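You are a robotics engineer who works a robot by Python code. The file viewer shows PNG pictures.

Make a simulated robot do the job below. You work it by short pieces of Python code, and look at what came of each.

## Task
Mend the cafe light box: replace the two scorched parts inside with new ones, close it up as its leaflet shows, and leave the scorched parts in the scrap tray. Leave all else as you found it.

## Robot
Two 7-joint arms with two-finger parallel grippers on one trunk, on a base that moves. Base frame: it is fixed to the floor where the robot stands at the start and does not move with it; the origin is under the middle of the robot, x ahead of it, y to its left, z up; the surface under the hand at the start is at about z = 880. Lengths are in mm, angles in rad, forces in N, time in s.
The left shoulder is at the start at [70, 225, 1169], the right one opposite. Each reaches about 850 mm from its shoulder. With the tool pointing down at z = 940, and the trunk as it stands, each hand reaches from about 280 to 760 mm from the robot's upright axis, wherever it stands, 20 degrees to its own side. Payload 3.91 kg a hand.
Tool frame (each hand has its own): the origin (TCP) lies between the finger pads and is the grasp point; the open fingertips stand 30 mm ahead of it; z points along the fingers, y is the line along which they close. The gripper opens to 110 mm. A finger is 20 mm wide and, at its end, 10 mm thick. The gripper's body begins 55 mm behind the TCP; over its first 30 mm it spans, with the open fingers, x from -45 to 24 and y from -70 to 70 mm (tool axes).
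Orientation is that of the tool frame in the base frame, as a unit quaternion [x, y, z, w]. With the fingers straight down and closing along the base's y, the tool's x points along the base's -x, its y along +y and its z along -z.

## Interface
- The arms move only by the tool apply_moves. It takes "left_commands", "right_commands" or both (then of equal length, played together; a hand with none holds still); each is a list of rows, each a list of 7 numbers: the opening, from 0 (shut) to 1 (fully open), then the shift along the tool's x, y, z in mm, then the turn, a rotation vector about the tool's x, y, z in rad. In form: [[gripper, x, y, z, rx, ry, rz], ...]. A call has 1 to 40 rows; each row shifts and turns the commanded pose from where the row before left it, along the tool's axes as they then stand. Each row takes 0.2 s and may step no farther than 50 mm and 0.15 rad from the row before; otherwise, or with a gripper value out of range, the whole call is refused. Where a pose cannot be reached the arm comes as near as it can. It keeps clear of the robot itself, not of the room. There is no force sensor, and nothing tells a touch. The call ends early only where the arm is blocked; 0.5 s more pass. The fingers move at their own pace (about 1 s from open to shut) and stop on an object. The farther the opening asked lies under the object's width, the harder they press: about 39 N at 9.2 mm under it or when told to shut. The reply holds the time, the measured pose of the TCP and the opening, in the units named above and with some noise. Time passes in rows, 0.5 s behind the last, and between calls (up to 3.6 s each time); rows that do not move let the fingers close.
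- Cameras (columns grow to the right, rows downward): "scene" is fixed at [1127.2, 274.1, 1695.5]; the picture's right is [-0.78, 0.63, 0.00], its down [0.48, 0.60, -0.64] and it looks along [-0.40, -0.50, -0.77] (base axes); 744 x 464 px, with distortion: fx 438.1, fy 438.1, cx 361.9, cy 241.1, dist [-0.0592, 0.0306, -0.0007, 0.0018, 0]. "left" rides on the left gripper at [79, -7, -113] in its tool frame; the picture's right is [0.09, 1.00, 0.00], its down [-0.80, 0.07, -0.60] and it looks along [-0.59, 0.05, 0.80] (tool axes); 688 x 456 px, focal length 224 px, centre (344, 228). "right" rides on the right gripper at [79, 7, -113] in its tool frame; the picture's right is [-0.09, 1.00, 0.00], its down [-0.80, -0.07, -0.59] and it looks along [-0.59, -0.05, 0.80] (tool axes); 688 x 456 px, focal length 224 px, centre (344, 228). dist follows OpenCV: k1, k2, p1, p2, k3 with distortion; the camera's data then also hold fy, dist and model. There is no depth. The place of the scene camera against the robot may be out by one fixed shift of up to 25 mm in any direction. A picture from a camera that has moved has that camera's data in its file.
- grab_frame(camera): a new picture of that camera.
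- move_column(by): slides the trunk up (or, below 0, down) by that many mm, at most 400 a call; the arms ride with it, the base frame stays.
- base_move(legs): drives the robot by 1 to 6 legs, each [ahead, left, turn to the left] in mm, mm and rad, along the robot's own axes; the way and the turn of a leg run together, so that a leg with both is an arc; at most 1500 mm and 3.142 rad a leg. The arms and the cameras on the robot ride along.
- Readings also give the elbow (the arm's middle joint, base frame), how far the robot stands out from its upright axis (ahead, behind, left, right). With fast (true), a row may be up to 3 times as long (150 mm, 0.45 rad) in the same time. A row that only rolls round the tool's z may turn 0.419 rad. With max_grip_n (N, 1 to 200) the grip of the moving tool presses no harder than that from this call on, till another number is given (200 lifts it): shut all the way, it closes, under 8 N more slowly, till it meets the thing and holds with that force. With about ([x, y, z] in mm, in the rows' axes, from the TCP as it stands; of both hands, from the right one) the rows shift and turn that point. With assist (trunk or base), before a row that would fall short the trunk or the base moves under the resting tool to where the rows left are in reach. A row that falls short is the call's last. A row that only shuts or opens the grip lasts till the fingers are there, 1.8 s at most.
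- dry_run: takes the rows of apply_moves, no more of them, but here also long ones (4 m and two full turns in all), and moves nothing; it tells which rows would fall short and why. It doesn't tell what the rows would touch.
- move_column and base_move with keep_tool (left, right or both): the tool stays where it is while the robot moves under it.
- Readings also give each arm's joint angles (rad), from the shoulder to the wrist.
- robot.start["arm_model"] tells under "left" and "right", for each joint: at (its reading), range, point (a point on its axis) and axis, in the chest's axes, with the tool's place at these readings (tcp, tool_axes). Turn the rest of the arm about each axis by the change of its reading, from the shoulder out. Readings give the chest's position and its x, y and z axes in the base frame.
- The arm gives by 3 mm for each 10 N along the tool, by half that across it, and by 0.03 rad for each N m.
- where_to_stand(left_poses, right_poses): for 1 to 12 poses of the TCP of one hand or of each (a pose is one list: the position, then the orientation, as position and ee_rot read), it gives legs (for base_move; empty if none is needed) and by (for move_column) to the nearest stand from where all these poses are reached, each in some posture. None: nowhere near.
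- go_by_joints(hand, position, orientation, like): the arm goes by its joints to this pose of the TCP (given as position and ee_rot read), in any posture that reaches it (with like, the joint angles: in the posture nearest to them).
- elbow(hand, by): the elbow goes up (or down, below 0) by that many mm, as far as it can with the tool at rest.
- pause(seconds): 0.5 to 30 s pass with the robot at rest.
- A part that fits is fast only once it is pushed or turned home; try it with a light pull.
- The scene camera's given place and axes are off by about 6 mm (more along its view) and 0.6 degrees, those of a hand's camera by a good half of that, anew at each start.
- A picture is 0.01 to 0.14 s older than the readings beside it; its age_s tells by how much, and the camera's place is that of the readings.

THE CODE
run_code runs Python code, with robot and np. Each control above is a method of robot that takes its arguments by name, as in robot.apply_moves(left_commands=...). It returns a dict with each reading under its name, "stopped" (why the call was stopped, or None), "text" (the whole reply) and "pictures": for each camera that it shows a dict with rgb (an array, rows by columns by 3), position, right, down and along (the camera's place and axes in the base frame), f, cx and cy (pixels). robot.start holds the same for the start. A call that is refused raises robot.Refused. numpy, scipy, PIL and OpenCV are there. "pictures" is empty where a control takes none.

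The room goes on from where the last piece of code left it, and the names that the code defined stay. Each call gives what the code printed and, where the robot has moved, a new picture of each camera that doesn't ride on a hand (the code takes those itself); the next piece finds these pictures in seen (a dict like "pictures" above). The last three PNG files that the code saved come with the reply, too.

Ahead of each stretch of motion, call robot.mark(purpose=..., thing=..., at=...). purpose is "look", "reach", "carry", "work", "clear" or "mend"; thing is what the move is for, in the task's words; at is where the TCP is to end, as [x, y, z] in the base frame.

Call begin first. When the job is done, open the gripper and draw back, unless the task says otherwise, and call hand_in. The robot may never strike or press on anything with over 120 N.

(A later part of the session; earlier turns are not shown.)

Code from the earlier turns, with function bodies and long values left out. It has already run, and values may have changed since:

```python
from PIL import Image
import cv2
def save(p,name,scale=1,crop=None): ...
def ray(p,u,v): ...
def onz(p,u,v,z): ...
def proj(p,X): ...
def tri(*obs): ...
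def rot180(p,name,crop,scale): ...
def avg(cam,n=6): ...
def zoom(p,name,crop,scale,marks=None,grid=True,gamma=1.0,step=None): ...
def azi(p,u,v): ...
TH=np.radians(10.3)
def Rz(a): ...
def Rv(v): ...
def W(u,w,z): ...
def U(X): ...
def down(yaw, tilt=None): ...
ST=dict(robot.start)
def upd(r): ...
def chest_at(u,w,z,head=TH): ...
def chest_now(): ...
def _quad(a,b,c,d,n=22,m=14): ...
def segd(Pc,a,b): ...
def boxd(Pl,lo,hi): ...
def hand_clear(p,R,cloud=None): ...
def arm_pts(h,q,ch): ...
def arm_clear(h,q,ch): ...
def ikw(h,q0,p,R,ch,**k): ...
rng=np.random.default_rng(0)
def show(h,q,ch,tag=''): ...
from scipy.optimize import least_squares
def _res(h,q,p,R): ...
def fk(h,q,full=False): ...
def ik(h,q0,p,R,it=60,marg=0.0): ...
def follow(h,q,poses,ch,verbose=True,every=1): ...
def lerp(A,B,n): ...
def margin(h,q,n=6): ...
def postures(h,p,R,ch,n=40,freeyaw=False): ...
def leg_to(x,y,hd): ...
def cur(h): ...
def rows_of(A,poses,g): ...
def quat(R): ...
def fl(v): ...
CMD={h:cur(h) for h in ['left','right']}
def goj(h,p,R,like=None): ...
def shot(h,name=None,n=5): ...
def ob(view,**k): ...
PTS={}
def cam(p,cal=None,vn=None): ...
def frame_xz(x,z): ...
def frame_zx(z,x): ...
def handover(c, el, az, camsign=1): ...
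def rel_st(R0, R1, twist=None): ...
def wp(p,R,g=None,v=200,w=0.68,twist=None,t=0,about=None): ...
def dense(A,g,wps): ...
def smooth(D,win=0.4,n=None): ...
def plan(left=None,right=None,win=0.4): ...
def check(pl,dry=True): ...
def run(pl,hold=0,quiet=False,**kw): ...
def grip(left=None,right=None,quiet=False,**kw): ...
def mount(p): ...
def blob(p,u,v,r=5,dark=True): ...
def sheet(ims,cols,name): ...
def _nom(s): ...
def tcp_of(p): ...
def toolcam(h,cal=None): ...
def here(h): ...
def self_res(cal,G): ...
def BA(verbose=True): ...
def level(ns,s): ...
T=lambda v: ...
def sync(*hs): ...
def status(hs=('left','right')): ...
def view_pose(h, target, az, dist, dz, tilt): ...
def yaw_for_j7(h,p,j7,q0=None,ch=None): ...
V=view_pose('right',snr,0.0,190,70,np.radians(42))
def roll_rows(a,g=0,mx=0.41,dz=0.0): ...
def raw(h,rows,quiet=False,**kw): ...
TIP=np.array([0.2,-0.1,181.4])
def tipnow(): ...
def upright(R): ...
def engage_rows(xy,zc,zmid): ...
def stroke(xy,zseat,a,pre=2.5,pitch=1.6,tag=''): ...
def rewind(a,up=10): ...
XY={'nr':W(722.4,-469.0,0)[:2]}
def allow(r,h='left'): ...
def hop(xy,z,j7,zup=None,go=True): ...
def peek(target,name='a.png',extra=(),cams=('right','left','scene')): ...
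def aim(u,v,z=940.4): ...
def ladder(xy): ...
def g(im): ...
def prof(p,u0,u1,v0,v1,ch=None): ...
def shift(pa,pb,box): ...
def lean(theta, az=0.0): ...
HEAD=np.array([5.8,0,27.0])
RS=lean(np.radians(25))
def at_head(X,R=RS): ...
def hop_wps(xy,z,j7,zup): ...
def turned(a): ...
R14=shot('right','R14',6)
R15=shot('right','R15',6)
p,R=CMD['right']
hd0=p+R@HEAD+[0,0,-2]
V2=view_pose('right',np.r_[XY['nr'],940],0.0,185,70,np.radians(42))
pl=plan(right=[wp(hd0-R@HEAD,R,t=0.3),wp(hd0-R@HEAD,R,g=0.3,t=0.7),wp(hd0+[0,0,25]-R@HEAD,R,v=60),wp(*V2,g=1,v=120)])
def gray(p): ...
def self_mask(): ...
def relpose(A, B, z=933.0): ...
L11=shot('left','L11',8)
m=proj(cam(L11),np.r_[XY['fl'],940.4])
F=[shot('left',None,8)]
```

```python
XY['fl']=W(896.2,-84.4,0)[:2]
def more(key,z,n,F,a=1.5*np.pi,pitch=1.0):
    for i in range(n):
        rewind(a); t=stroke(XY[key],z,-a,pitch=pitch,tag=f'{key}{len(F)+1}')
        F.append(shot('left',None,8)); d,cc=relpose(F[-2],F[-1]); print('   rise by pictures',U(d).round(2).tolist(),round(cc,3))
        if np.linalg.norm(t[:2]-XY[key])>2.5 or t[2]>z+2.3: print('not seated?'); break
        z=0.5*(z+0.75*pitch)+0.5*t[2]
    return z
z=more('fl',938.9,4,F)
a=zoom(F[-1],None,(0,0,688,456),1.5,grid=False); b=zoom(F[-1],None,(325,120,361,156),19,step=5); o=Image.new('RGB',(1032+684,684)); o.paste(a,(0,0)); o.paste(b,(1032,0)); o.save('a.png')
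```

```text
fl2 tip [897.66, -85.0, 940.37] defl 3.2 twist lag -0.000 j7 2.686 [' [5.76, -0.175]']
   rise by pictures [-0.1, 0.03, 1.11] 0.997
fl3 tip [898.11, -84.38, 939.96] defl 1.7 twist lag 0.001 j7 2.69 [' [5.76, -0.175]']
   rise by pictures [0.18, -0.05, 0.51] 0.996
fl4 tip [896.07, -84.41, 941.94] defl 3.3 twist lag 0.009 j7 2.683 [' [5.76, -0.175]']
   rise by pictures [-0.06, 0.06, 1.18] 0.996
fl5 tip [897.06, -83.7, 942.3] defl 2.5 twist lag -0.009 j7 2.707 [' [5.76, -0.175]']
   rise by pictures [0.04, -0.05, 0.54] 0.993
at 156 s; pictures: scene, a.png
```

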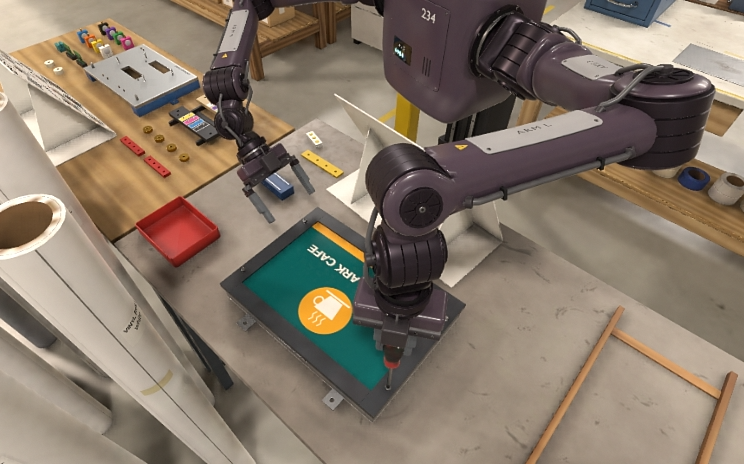

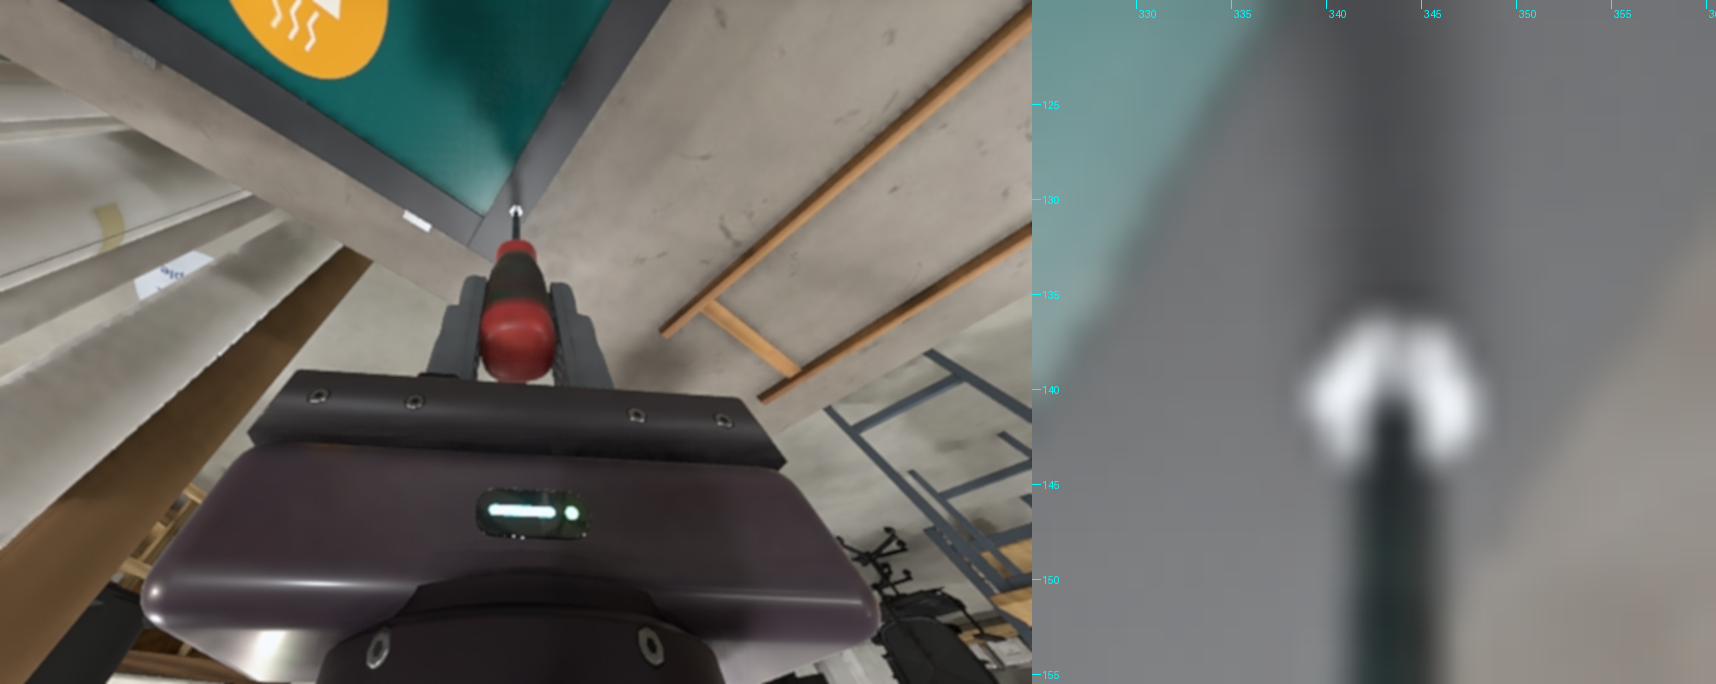

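```python
XY['fl']=W(896.9,-84.4,0)[:2]
z=more('fl',942.2,2,F)
print([round(float(relpose(F[0],f)[0][2]),2) for f in F[1:]])
```

```text
fl6 tip [896.13, -84.63, 943.22] defl 2.8 twist lag 0.005 j7 2.688 [' [5.76, -0.175]']
   rise by pictures [-0.2, 0.12, 0.98] 0.993
fl7 tip [897.29, -86.06, 944.76] defl 3.4 twist lag 0.004 j7 2.698 [' [5.76, -0.175]']
   rise by pictures [0.14, -0.6, 0.52] 0.995
[1.15, 1.7, 3.03, 3.15, 4.47, 4.69]
at 170 s; pictures: scene
```

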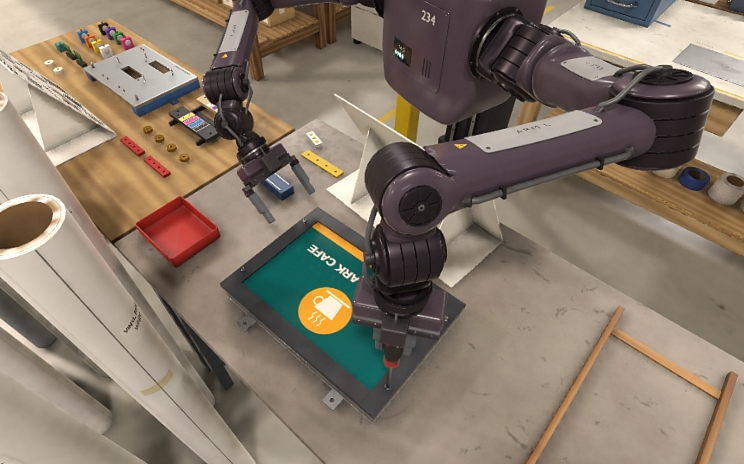

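```python
im0=peek(np.r_[XY['fl'],946])
sheet([zoom(f,None,(333,130,353,150),20,step=5) for f in F[-4:]],4,'b.png')
```

```text
at 170 s; pictures: a.png, b.png
```

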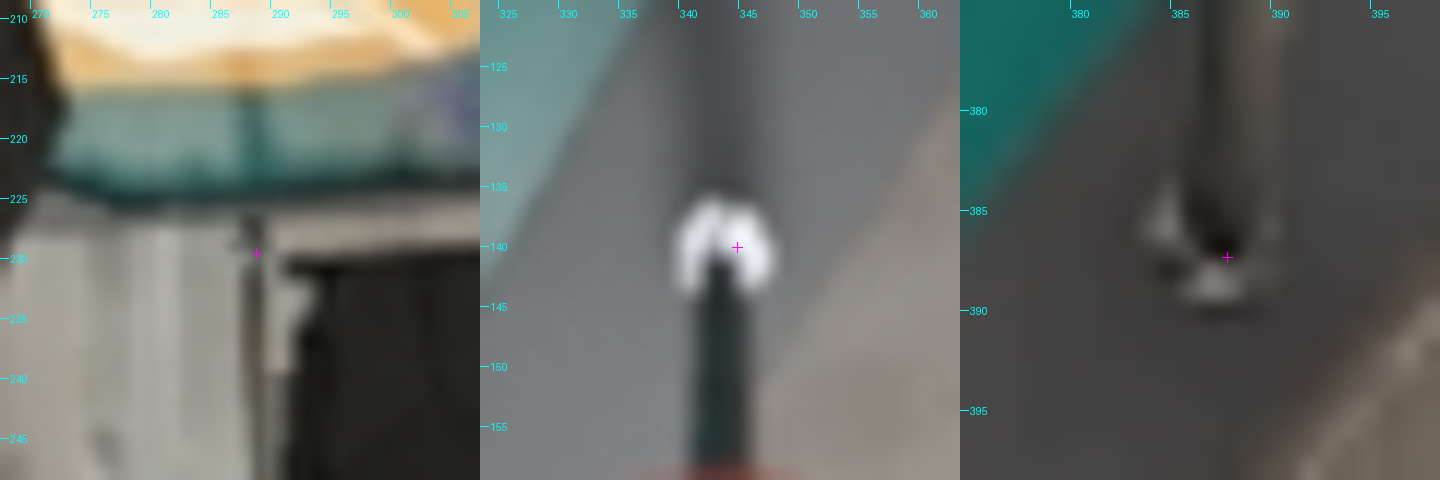

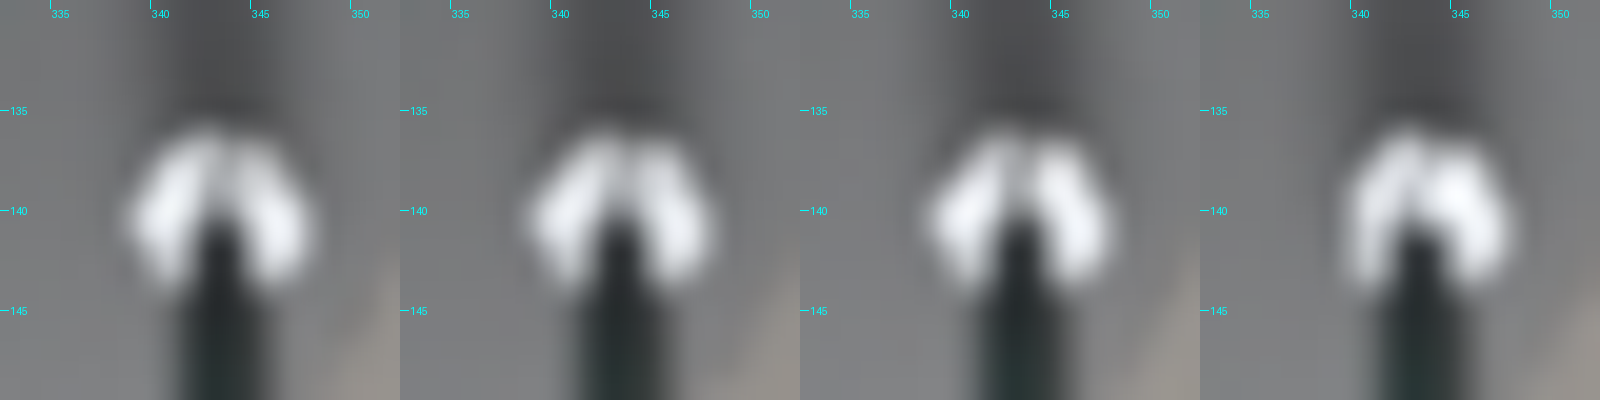

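```python
rewind(1.5*np.pi); Fu=shot('left',None,8)
t=stroke(XY['fl'],943.8,-1.5*np.pi,pre=2.2,pitch=0.5,tag='fl8'); F.append(shot('left',None,8))
print([U(relpose(f,F[-1])[0]).round(2).tolist() for f in F[-4:-1]])
sheet([zoom(f,None,(333,130,353,150),20,step=5) for f in (F[-3],F[-2],Fu,F[-1])],4,'b.png')
```

```text
fl8 tip [897.99, -85.67, 944.04] defl 2.1 twist lag 0.001 j7 2.684 [' [5.76, -0.175]']
[[0.17, -0.18, 1.61], [0.32, -0.25, 0.55], [0.15, 0.35, 0.25]]
at 177 s; pictures: scene, b.png
```

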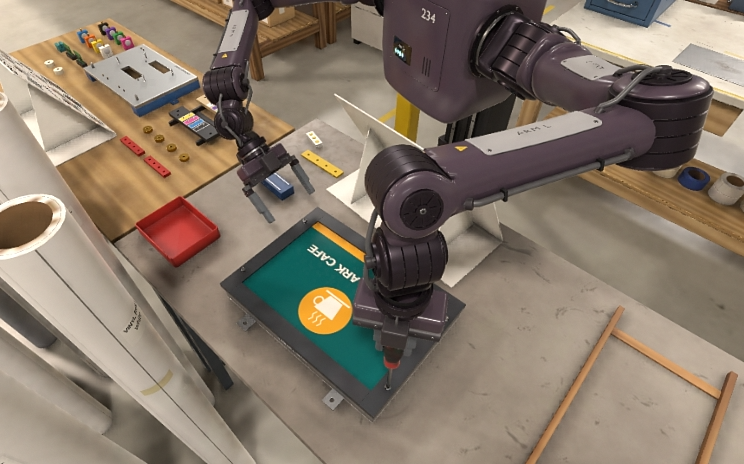

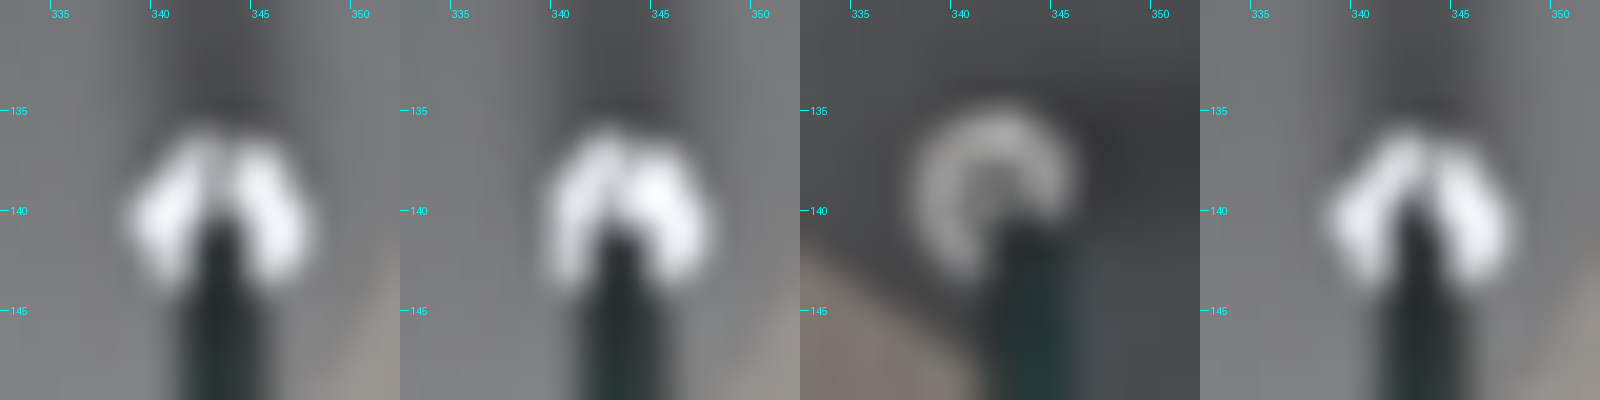

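```python
def hop(key,z,j7=-2.8,zup=962):
    sync('left'); pl=plan(left=hop_wps(XY[key],z,j7,zup)); check(pl); r=run(pl,fast=True,hold=1); print('tip',U(tipnow()),allow(r)); return r
robot.mark(purpose='reach',thing='far right screw',at=fl(np.r_[XY['fr'],955+181]))
r=hop('fr',955,-2.85)
im0=peek(np.r_[XY['fr'],944.4])
```

```text
left n=21 err [0. 0.] minclear [149.2 230.9]  2.24 -0.05 -2.57  1.28 -0.71  0.90 -2.13 elbow [ 676. -262. 1490.] clear arm 151 hand 286
every row is in reach
left at [ 899.5 -466.2 1129.7] off [-1.5  0.3 -6.7] rot [ 5.7 -5.2  1.5] read [-0.1 -0.4  2.4] gap 28.8 q 2.09 0.05 -2.29 1.18 -1.13 0.73 -2.42 clear [149. 285.]
tip [ 900.4 -465.4  948.3] [0.698, -5.585]
at 182 s; pictures: scene, a.png
```

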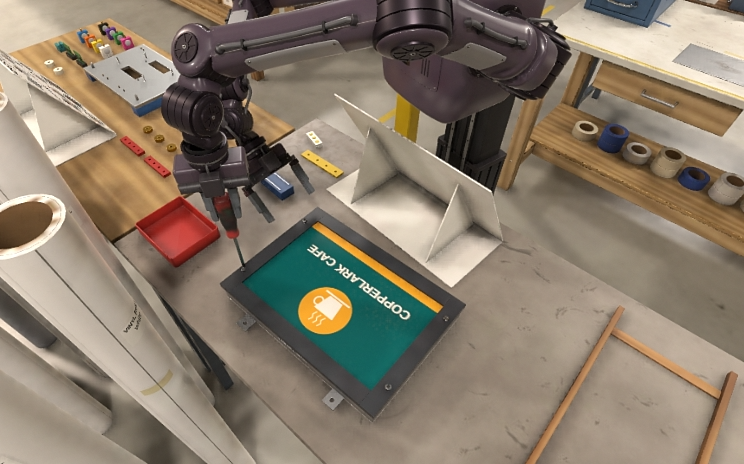

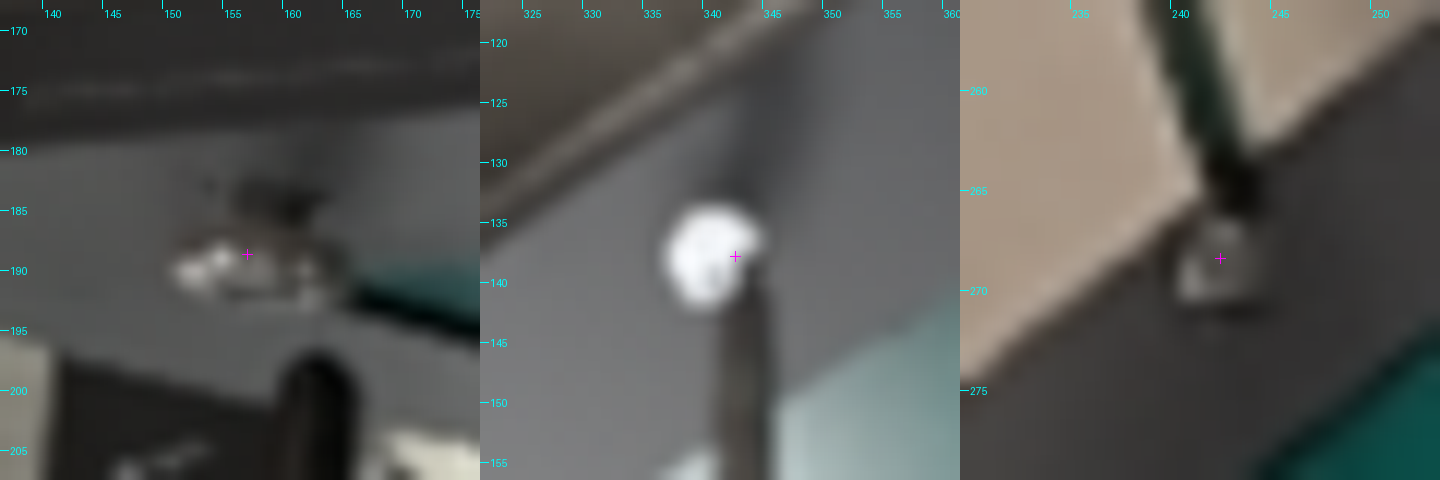

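```python
xy=aim(340.9,137.9,943.0)
robot.mark(purpose='work',thing='undo the far right screw',at=fl(np.r_[XY['fr'],941+181]))
t=stroke(xy,941.2,-5.4,pitch=1.0,tag='fr7'); Fr=[shot('left',None,8)]
im1=peek(np.r_[XY['fr'],945],name=None)
if np.linalg.norm(t[:2]-XY['fr'])<3: z=more('fr',942.8,1,Fr,pitch=0.4)
im2=peek(np.r_[XY['fr'],945],extra=im1)
```

```text
aim [ 903.2 -467.6  943. ]
fr7 tip [901.45, -467.41, 942.69] defl 3.1 twist lag 0.003 j7 2.826 [' [6.109, -0.175]']
fr2 tip [901.26, -466.8, 943.94] defl 3.3 twist lag 0.004 j7 2.796 [' [6.109, -0.175]']
   rise by pictures [0.21, 0.11, 0.26] 0.999
at 193 s; pictures: scene, a.png
```

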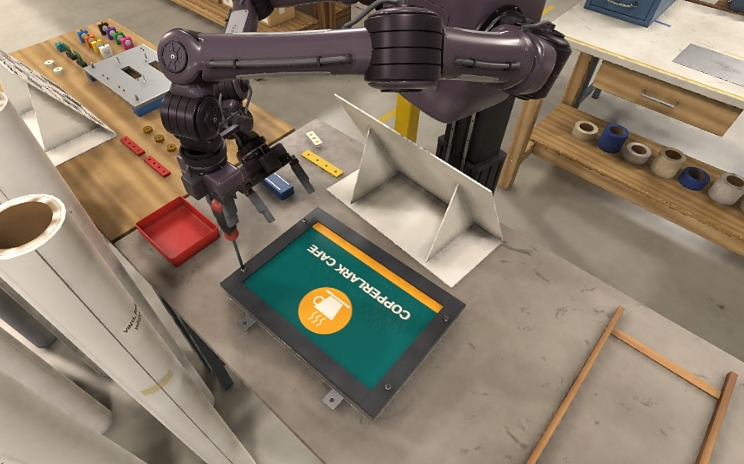

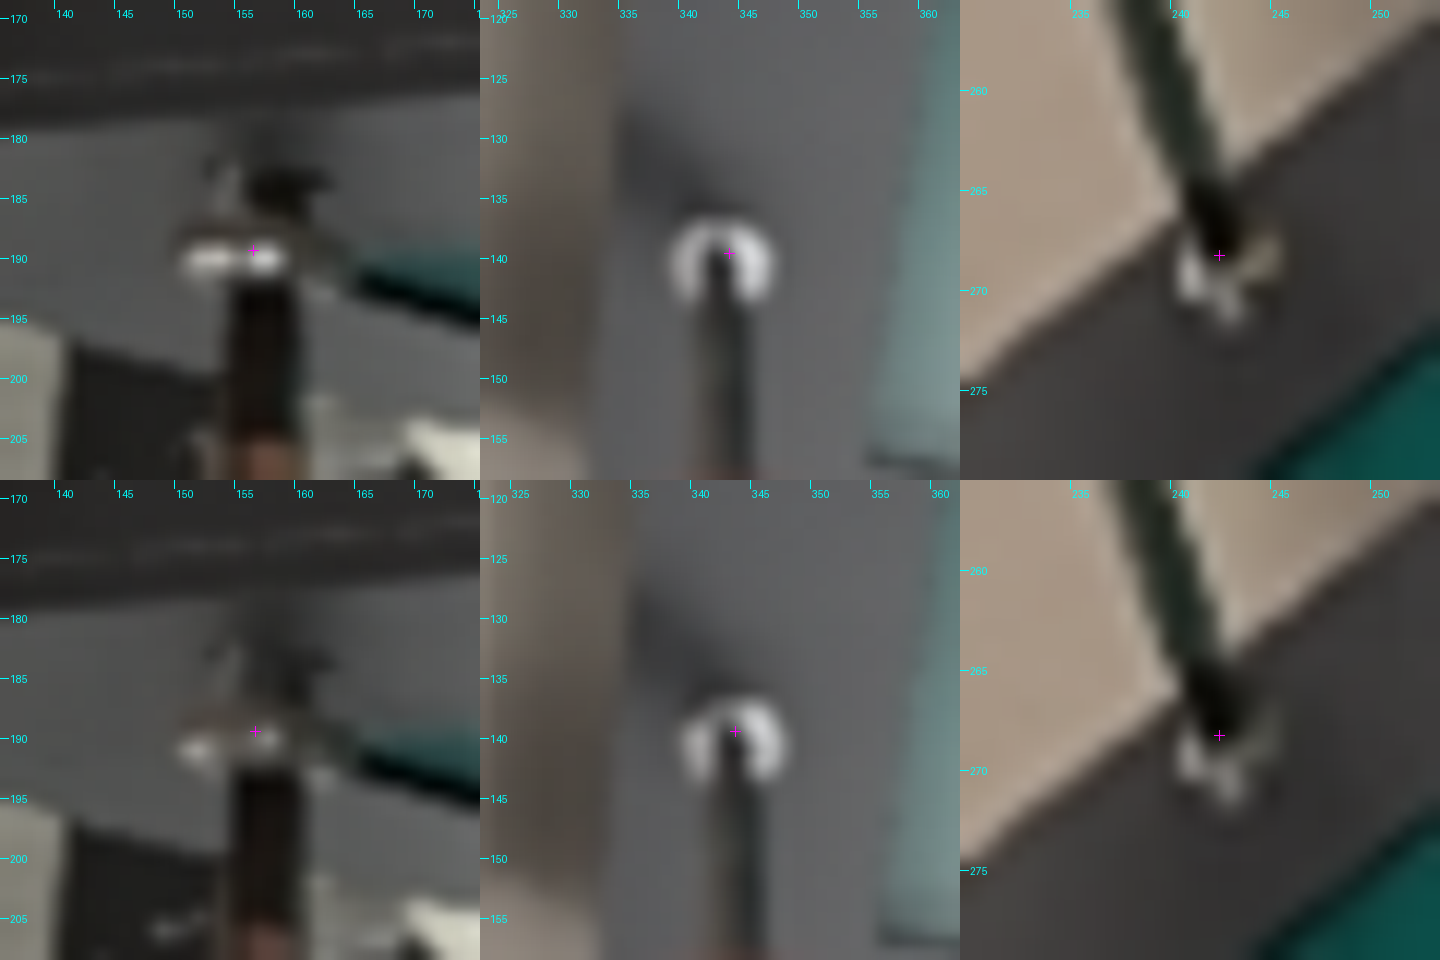

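```python
def hop(key,z,j7=-2.8,zup=962,right=None):
    pl=plan(left=hop_wps(XY[key],z,j7,zup),right=right); check(pl); r=run(pl,fast=True,hold=1); print('tip',U(tipnow()),allow(r)); return r
XY['nr']=W(721.9,-469.0,0)[:2]
robot.mark(purpose='reach',thing='near right screw',at=fl(np.r_[XY['nr'],955+181]))
r=hop('nr',954,-2.85,958)
im0=peek(np.r_[XY['nr'],944.4])
```

```text
left n=20 err [0.1 0. ] minclear [142.6 117.5]  2.70 -0.16 -2.57  1.95 -0.15  0.73 -1.92 elbow [ 566. -266. 1578.] clear arm 151 hand 117
every row is in reach
left at [ 723.3 -467.7 1133. ] off [ 1.3  1.2 -2.4] rot [-1.3 -2.7 -1.5] read [ 0.1 -1.9  0.9] gap 28.8 q 2.50 0.07 -2.32 1.93 -0.65 0.66 -2.16 clear [152. 120.]
tip [ 723.7 -468.1  951.6] [1.047, -5.411]
at 198 s; pictures: scene, a.png
```

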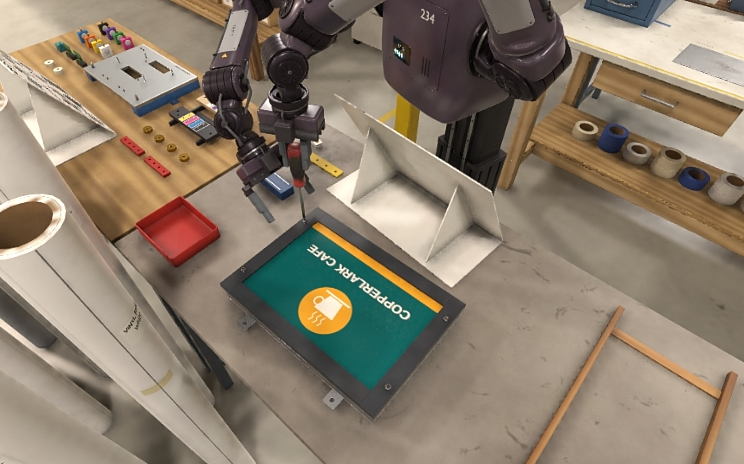

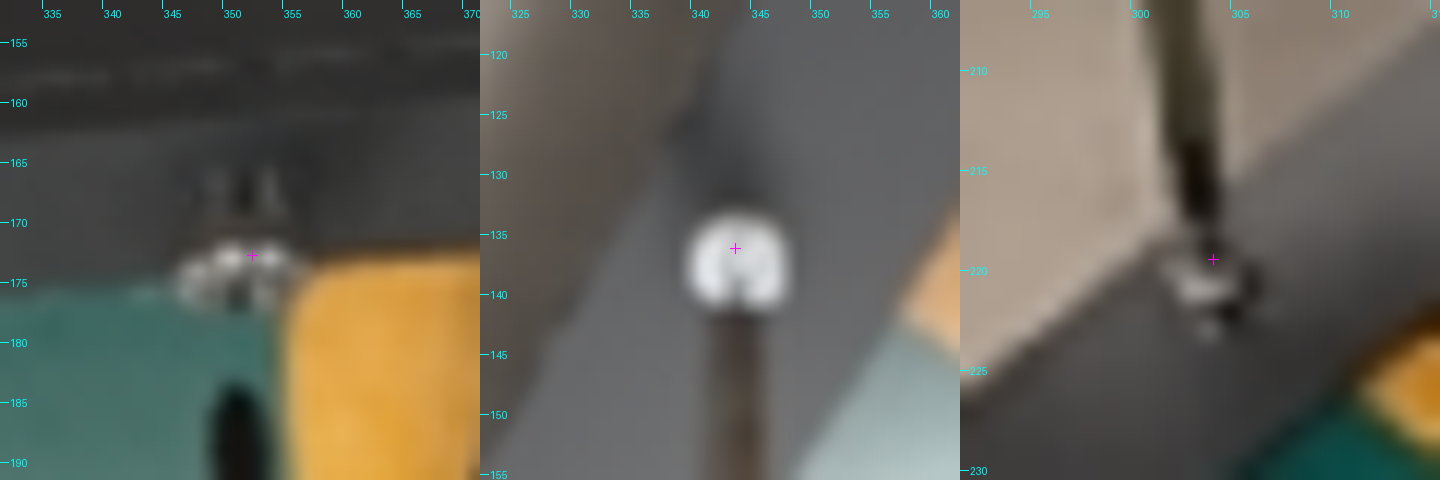

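```python
xy=aim(344.0,137.7,944.0)
robot.mark(purpose='work',thing='undo the near right screw',at=fl(np.r_[XY['nr'],941+181]))
t=stroke(xy,941.6,-5.25,pitch=1.0,tag='nr6'); Fn=[shot('left',None,8)]
im1=peek(np.r_[XY['nr'],945],name=None)
if np.linalg.norm(t[:2]-XY['nr'])<3: z=more('nr',942.8,1,Fn,pitch=0.4)
im2=peek(np.r_[XY['nr'],945],extra=im1)
```

```text
aim [ 723.4 -467.8  944. ]
nr6 tip [720.97, -470.91, 943.21] defl 3.3 twist lag 0.001 j7 2.833 [' [6.283, -0.175]']
nr2 tip [722.79, -469.43, 942.65] defl 2.1 twist lag 0.004 j7 2.84 [' [6.283, -0.175]']
   rise by pictures [0.48, 0.09, 0.3] 0.996
at 209 s; pictures: scene, a.png
```

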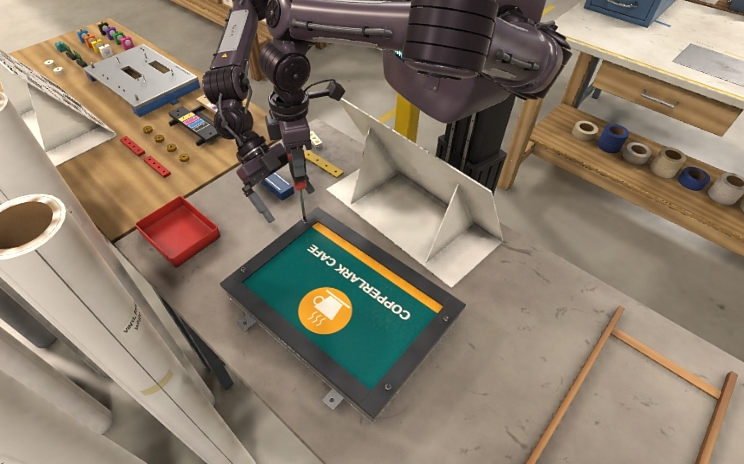

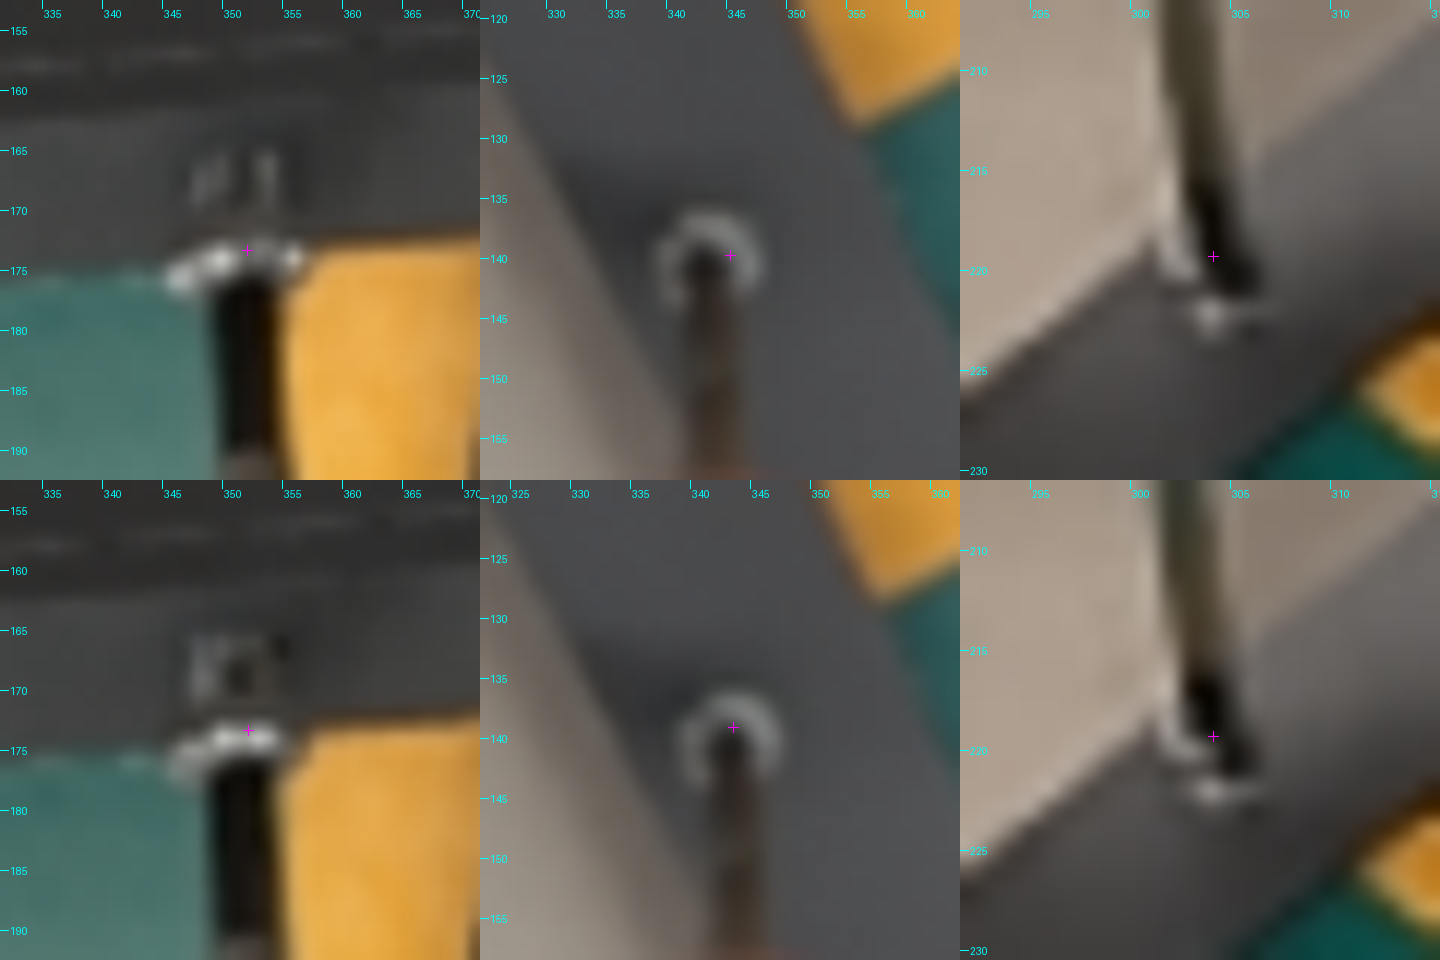

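```python
sync('right')
XY['nl']=W(717.5,-88.0,0)[:2]
pl=plan(left=hop_wps(XY['nl'],952,-2.8,960)); check(pl)
ch=chest_now()
print('A nl'); 
for q in postures('left',np.r_[XY['nl'],1120],down(0),ch,50,True): show('left',q,ch,'%.2f'%margin('left',q))
for (u0,w0,hd) in [(320,-250,10.3),(320,-220,10.3),(320,-250,20)]:
    chB=chest_at(u0,w0,1318,np.radians(hd)); print('stand',u0,w0,hd)
    for key,X in [('fl',np.r_[XY['fl'],943]),('nl',np.r_[XY['nl'],943]),('y1',PTS['y1']+[0,0,5]),('y2',PTS['y2']+[0,0,5])]:
        for az in ([0,-0.6] if key in('fl','nl') else [0]):
            ps=[q for q in postures('right',*at_head(X,lean(np.radians(25),az)),chB,25) if q[2]<0 and q[0]>0.8]
            if ps: show('right',max(ps,key=lambda q:margin('right',q)),chB,f'{key} az{az} m%.2f'%max(margin('right',q) for q in ps))
            else: print(key,az,'none')
    ps=[q for q in postures('left',np.r_[XY['nl'],1120],down(0),chB,30,True) if q[2]<0 and q[0]>1]
    if ps: show('left',max(ps,key=lambda q:margin('left',q)),chB,'L nl m%.2f'%max(margin('left',q) for q in ps))
```

```text
left n=18 err [67.2  0. ] minclear [148.8  79.9]  2.64  1.23 -2.57  2.22 -1.47  0.27 -2.80 elbow [ 582.   79. 1407.] clear arm 151 hand 101
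left hand would fall short: row 14, 15, 16, 17, 18 (row 14: joint 3, 5 at its end (1 is at the shoulder); short by 21.0 mm and 0.244 rad; another posture of the arm reaches the last pose; with assist the robot looks for a place from which the rows are in reach)
A nl
0.00  0.05  2.57 -0.36  2.37 -0.64  0.50 -0.64 elbow [ 495.  -12. 1567.] clear arm 137 hand 94
0.05  0.33  1.92 -0.26  2.31 -1.41  0.31 -1.77 elbow [ 504.  104. 1418.] clear arm 137 hand 79
0.00  2.42 -0.40  2.10  2.35  0.92  0.45 -0.15 elbow [ 606. -322. 1525.] clear arm 137 hand 99
0.14  2.74 -0.17  2.39  2.38  0.46  0.52  3.00 elbow [ 561. -244. 1587.] clear arm 137 hand 78
0.00  2.94  0.08  2.57  2.38  0.06  0.54 -0.19 elbow [ 528. -161. 1608.] clear arm 137 hand 107
stand 320 -250 10.3
fl az0 m0.15  1.63 -0.25 -2.30  0.84 -0.49  0.61  1.50 elbow [ 685. -388. 1322.] clear arm 113 hand 253
fl az-0.6 m0.29  1.33 -0.11 -1.58  0.93 -1.00 -0.20  1.53 elbow [ 685. -425. 1248.] clear arm 74 hand 220
nl az0 m0.47  1.51  0.06 -1.86  1.60 -0.84 -0.05  1.51 elbow [ 697. -478. 1294.] clear arm 99 hand 86
nl az-0.6 m0.31  1.19  0.06 -1.55  1.64 -1.16 -0.60  1.98 elbow [ 677. -475. 1207.] clear arm 49 hand 51
y1 az0 m0.32  1.60  2.08 -2.15  1.95 -1.14  0.22 -0.18 elbow [ 266. -748. 1303.] clear arm 147 hand 124
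y2 0 none
L nl m0.25  2.28  0.72 -2.15  2.18 -1.22  0.38 -2.07 elbow [ 584.  158. 1464.] clear arm 137 hand 75
stand 320 -220 10.3
fl az0 m0.29  1.38 -0.12 -1.63  0.73 -1.08  0.20  0.86 elbow [ 688. -393. 1262.] clear arm 81 hand 253
fl az-0.6 m0.32  1.63 -0.08 -2.10  1.14 -0.68  0.12  1.96 elbow [ 695. -406. 1327.] clear arm 116 hand 220
nl az0 m0.46  1.34  0.20 -1.67  1.66 -1.00 -0.17  1.37 elbow [ 687. -488. 1248.] clear arm 75 hand 86
nl az-0.6 m0.25  1.10  0.16 -1.46  1.73 -1.22 -0.65  1.92 elbow [ 666. -476. 1185.] clear arm 33 hand 51
y1 az0 m0.61  0.93  1.96 -1.76  1.90 -0.80  0.42 -0.10 elbow [ 319. -733. 1372.] clear arm 147 hand 124
y2 az0 m0.44  1.43  2.04 -2.07  1.98 -1.03  0.26 -0.13 elbow [ 278. -724. 1326.] clear arm 113 hand 89
L nl m0.00  1.96  0.71 -1.77  2.12 -1.46  0.28 -2.15 elbow [ 621.  183. 1406.] clear arm 137 hand 78
stand 320 -250 20
fl az0 m0.34  1.30  0.12 -1.45  0.93 -1.12 -0.00  0.91 elbow [ 723. -427. 1241.] clear arm 80 hand 253
fl az-0.6 m0.56  1.48  0.16 -1.82  1.23 -0.87 -0.11  1.83 elbow [ 733. -439. 1288.] clear arm 101 hand 220
nl az0 m0.20  0.98  0.30 -1.26  1.69 -1.27 -0.46  1.28 elbow [ 691. -489. 1163.] clear arm 36 hand 86
nl az-0.6 m0.52  1.53  0.18 -1.89  1.83 -0.95 -0.43  2.31 elbow [ 735. -447. 1300.] clear arm 49 hand 51
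y1 az0 m0.33  1.24  2.23 -2.06  1.97 -0.88  0.35 -0.19 elbow [ 315. -733. 1365.] clear arm 138 hand 124
y2 az0 m0.41  0.91  2.16 -1.96  2.10 -0.58  0.34 -0.02 elbow [ 356. -739. 1405.] clear arm 113 hand 89
L nl m0.12  2.52  0.26 -2.45  2.08 -0.69  0.57  1.79 elbow [ 527.   78. 1548.] clear arm 137 hand 80
at 209 s; pictures: scene
```

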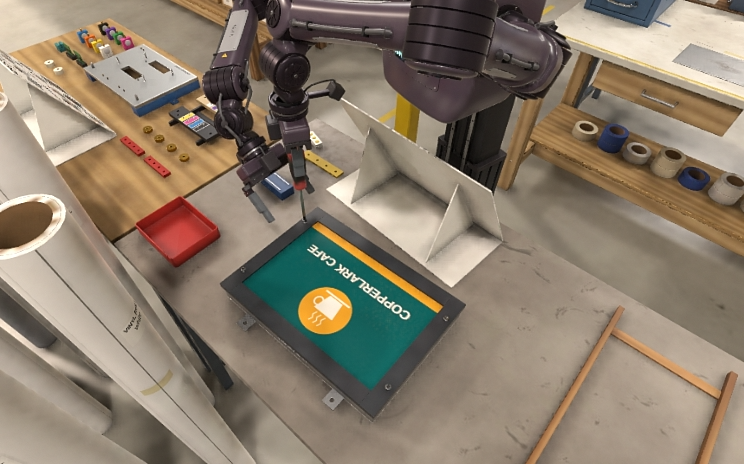

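```python
robot.mark(purpose='reach',thing='near left screw',at=fl(np.r_[XY['nl'],952+181]))
raw('left',[[0,0,0,-6,0,0,0],[0,0,0,-12,0,0,0],[0,0,0,-12,0,0,0]],quiet=True)
tg=W(318,-240,0); lg=leg_to(tg[0],tg[1],TH); print(lg)
r=upd(robot.base_move(legs=[lg],keep_tool='right')); print(r['text']); sync(); status(); print(U(np.r_[ST['robot x, y, heading'][:2],0]))
```

```text
[-11.544501315478927, 130.51276866230938, 0.2624617069327454]
clock: 213.2
left_position: [769.0, -94.0, 1154.7]
left_ee_rot: [0.062, 0.998, -0.001, 0.004]
left_finger_gap: 28.8
left_joint angles: [2.155, 0.272, -1.888, 1.854, -1.26, 0.487, 2.84]
left_elbow: [623.2, 158.4, 1474.1]
right_position: [812.4, -380.8, 992.3]
right_ee_rot: [0.699, -0.588, -0.312, -0.261]
right_finger_gap: 110.0
right_joint angles: [1.253, 1.408, -1.641, 1.778, -0.874, 0.649, 0.443]
right_elbow: [580.2, -665.4, 1296.1]
trunk travel left (down, up): [-814.0, 126.0]
robot x, y, heading: [355.9, -183.9, 0.175]
stands out: [481.0, 265.0, 349.0, 582.0]
chest position: [362.2, -181.2, 1318.6]
chest axes: [[0.9843, 0.1764, -0.0035], [-0.1764, 0.9843, 0.0014], [0.0037, -0.0008, 1.0]]
left at [ 739.4 -229.1 1152.8] off [0. 0. 0.] rot [0. 0. 0.] read [ 0.4 -0.9  1.9] gap 28.8 q 2.15 0.27 -1.89 1.85 -1.26 0.49 2.84 clear [178. 120.]
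right at [ 729.3 -519.3  994. ] off [0. 0. 0.] rot [0. 0. 0.] read [ 1.9 -0.6 -1.7] gap 110.0 q 1.25 1.41 -1.64 1.78 -0.87 0.65 0.44 clear [133. 110.]
[ 317.3 -244.6    0. ]
at 213 s; pictures: scene
```

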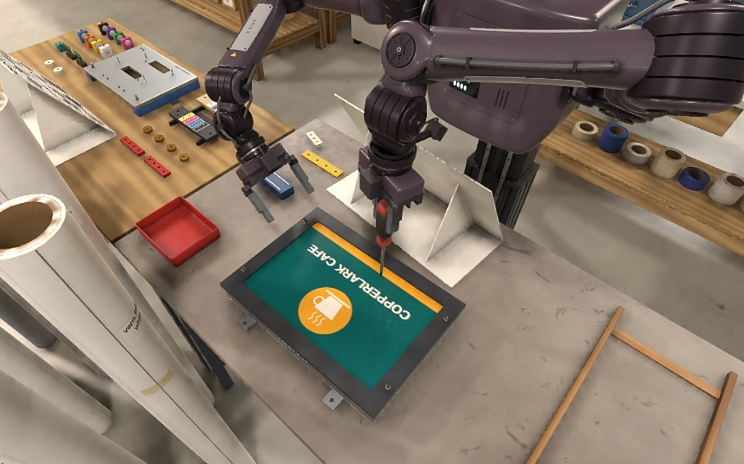

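```python
pre=at_head(np.r_[XY['nr'],943.3+22])
Rl,tw=yaw_for_j7('left',np.r_[XY['nl'],952+TIP[2]],-2.9)
pl=plan(left=[wp(np.r_[XY['nl'],952]-Rl@TIP,Rl,twist=tw,w=1.9)],right=[wp(*pre,g=0.24,v=60,w=0.3)]); check(pl)
r=run(pl,fast=True,hold=1); print(U(tipnow()),allow(r))
def look_screw(X,name='a.png',left=None):
    R=shot('right',None,8); m=proj(cam(R),X); u,v=m.astype(int)
    ims=[zoom(R,None,(u-24,v-24,u+24,v+36),12,[m,proj(toolcam('right'),HEAD)],step=5,gamma=0.75)]
    if left is not None:
        L=shot('left',None,8); m2=proj(cam(L),left); ims.append(zoom(L,None,(325,120,361,156),20,[m2],step=5)); print('left pred',m2)
    sheet(ims,len(ims),name); print('right pred',m); return R
Rv_=look_screw(np.r_[XY['nr'],944.3],left=np.r_[XY['nl'],940.4])
```

```text
left n=17 err [0.1 0. ] minclear [145.4  79. ]  2.66  0.41 -2.57  2.21 -0.71  0.57 -2.74 elbow [ 540.   93. 1558.] clear arm 145 hand 90
right n=17 err [0. 0.] minclear [124.4  96.9]  1.35  1.29 -1.61  2.01 -1.09  0.17  0.70 elbow [ 494. -750. 1295.] clear arm 124 hand 97
every row is in reach
left at [ 717.3  -87.7 1132.9] off [-0.4  0.1 -0.5] rot [-1.2  2.9  5.9] read [ 1.4 -1.4  2.5] gap 28.8 q 2.43 0.62 -2.27 2.17 -1.08 0.47 -2.85 clear [148.  93.]
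right at [ 720.7 -475.1  991.6] off [-1.2  0.  -0.6] rot [ 1.3 -0.4 -0.1] read [ 0.6 -0.8 -2.2] gap 25.9 q 1.34 1.29 -1.60 2.01 -1.08 0.17 0.70 clear [125.  98.]
[716.6 -88.1 951.5] [0.175, -5.934]
left pred [343.4 137.8]
right pred [341.5 173.6]
at 218 s; pictures: scene, a.png
```

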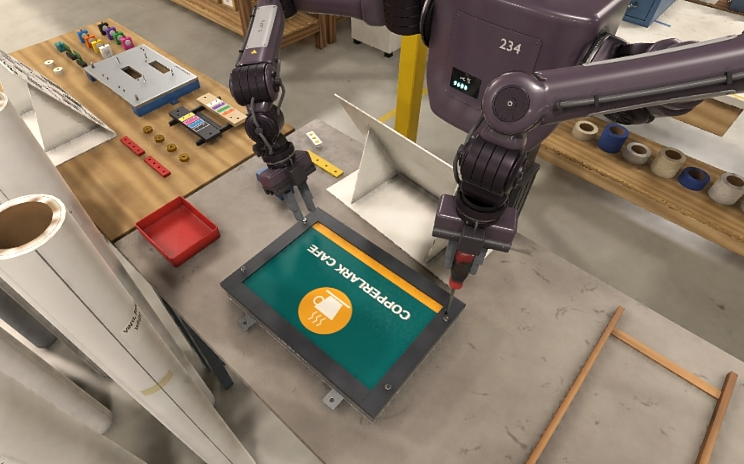

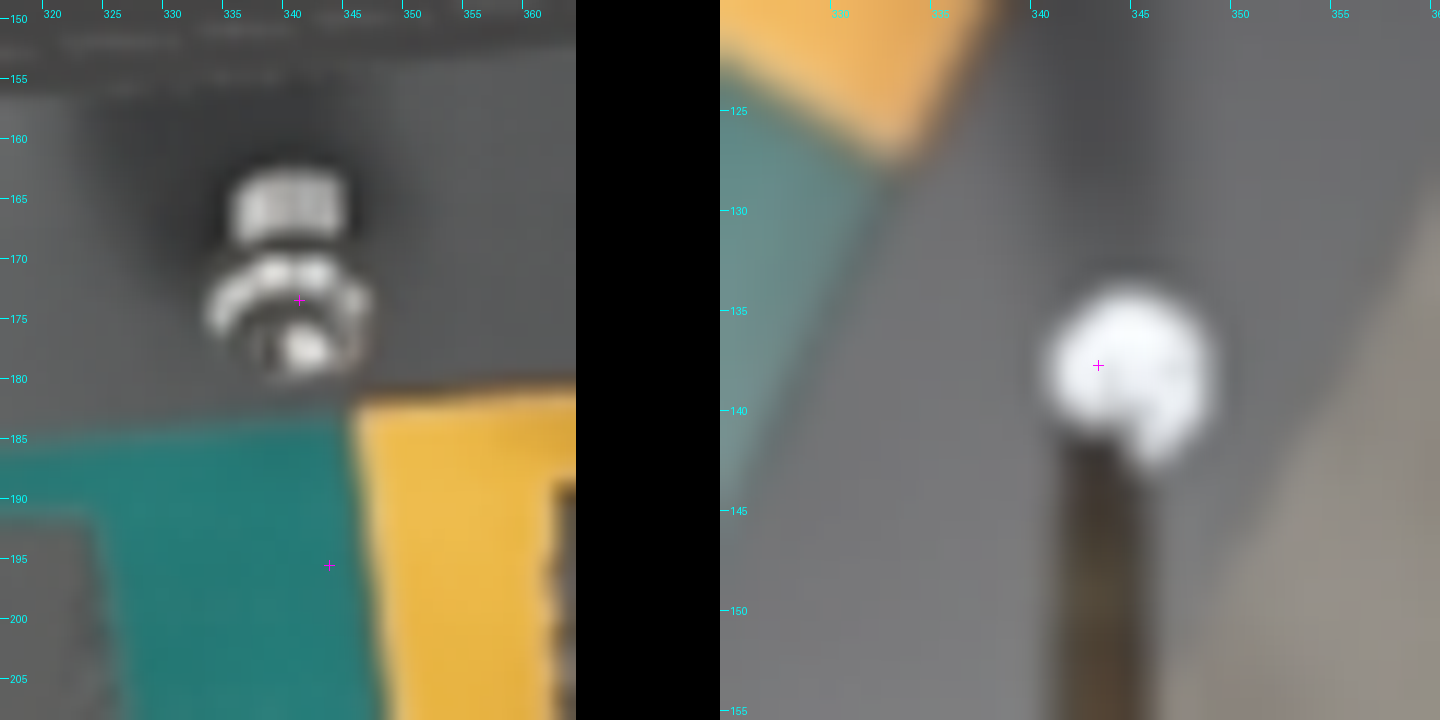

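```python
def pinch(u,v,zvis,zhead,R=RS,xy0=None,wgt=0.6):
    p=shot('right',None,1); X=onz(cam(p),u,v,zvis); print('seen at',U(X))
    xy=X[:2] if xy0 is None else X[:2]*wgt+np.array(xy0)*(1-wgt)
    sync('right'); G=at_head(np.r_[xy,zhead],R); run(plan(right=[wp(*G,v=35)]),quiet=True); grip(right=0)
def inhand(name='a.png',extra=()):
    R=shot('right',None,6); im=zoom(R,None,(314,150,374,215),11,[proj(toolcam('right'),HEAD)],step=5,gamma=0.7)
    if name: sheet(list(extra)+[im],len(extra)+1,name)
    return im
robot.mark(purpose='reach',thing='near right screw',at=fl(at_head(np.r_[XY['nr'],943.3])[0]))
pinch(340.6,174.8,944.3,943.3,xy0=XY['nr'],wgt=0.8); i0=inhand(None)
robot.mark(purpose='carry',thing='near right screw to the screw holder',at=fl(at_head(PTS['y4']+[0,0,6])[0]))
run(plan(right=[wp(CMD['right'][0]+[0,0,4],RS,v=12)])); inhand(extra=[i0]);
```

```text
seen at [ 722.7 -467.7  944.3]
right at [ 722.9 -472.   971.2] off [0.3 2.1 1. ] rot [ 2.4  2.7 -0.6] read [ 0.  -1.4 -1.8] gap 9.5 q 1.30 1.26 -1.62 1.97 -1.04 0.15 0.68 clear [119.  93.]
right at [ 722.5 -472.4  974.1] off [ 0.   1.7 -0.1] rot [ 2.6 -0.2 -1.7] read [ 1.  -1.5 -1.4] gap 9.5 q 1.31 1.26 -1.62 1.97 -1.04 0.15 0.68 clear [120.  95.]
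at 221 s; pictures: scene, a.png
```

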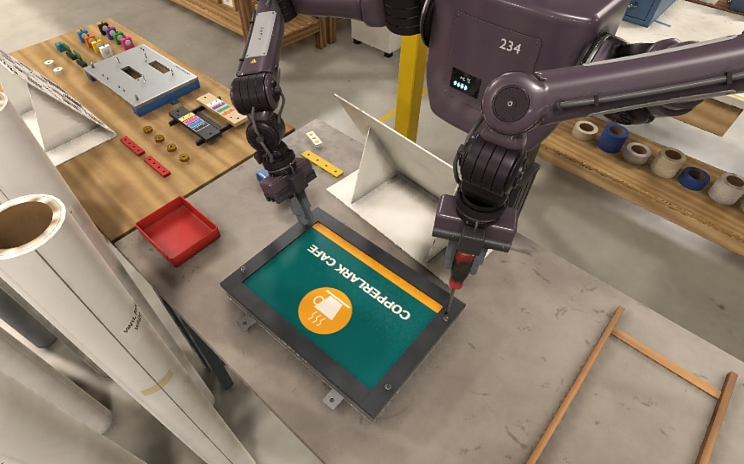

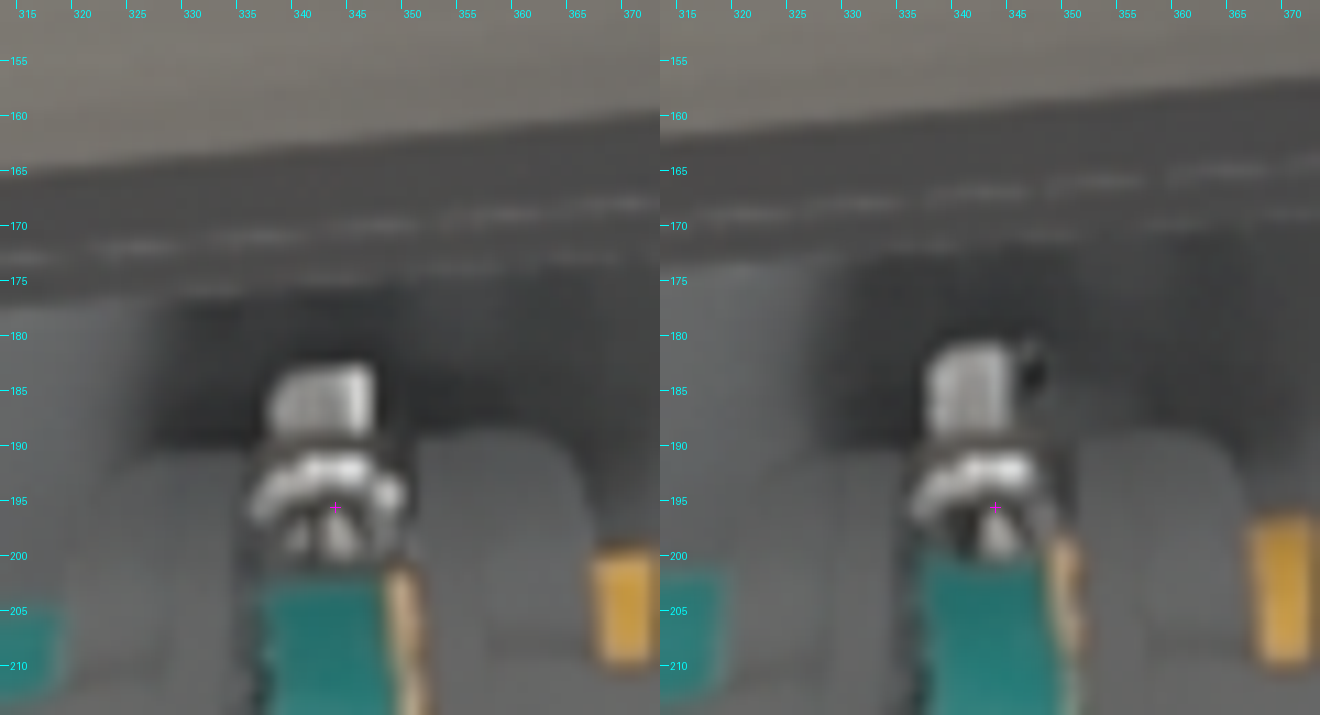

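```python
def to_holder(n,dz=24,R=RS,start_up=30):
    p,R0=CMD['right']; Y=PTS[n]
    wps=[wp(p+[0,0,start_up],R0,v=70),wp(*at_head(W(660,-625,975),R),v=200),wp(*at_head(np.r_[Y[:2],0]+W(20,-35 if n in('y4','y3') else 0,950),R),v=200),wp(*at_head(Y+[0,0,dz],R),v=120)]
    return plan(right=wps)
pl=to_holder('y4'); check(pl)
ch=chest_now(); q=ST['right_joint angles']
for i,(p,R) in enumerate(pl['right'][0]):
    q,e1,e2=ikw('right',q,p,R,ch); 
    if i%2==0: show('right',q,ch,str(i))
```

```text
right n=15 err [0. 0.] minclear [43.5 18.4]  1.21  2.00 -1.93  2.27 -0.86  0.13  0.14 elbow [ 289. -748. 1351.] clear arm 43 hand 18
every row is in reach
0  1.31  1.27 -1.62  1.98 -1.05  0.15  0.69 elbow [ 498. -749. 1291.] clear arm 120 hand 93
2  1.35  1.30 -1.59  2.02 -1.10  0.18  0.70 elbow [ 491. -752. 1297.] clear arm 127 hand 98
4  1.36  1.46 -1.59  2.03 -1.14  0.25  0.57 elbow [ 446. -764. 1307.] clear arm 133 hand 87
6  1.35  1.62 -1.61  1.97 -1.18  0.32  0.36 elbow [ 399. -769. 1318.] clear arm 132 hand 92
8  1.32  1.79 -1.64  2.04 -1.16  0.33  0.24 elbow [ 348. -765. 1330.] clear arm 113 hand 80
10  1.26  1.99 -1.74  2.20 -1.06  0.28  0.16 elbow [ 292. -750. 1348.] clear arm 78 hand 50
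12  1.23  2.03 -1.86  2.26 -0.94  0.19  0.14 elbow [ 283. -746. 1353.] clear arm 55 hand 30
14  1.21  2.00 -1.93  2.27 -0.86  0.13  0.14 elbow [ 289. -748. 1351.] clear arm 43 hand 18
at 221 s; pictures: scene
```

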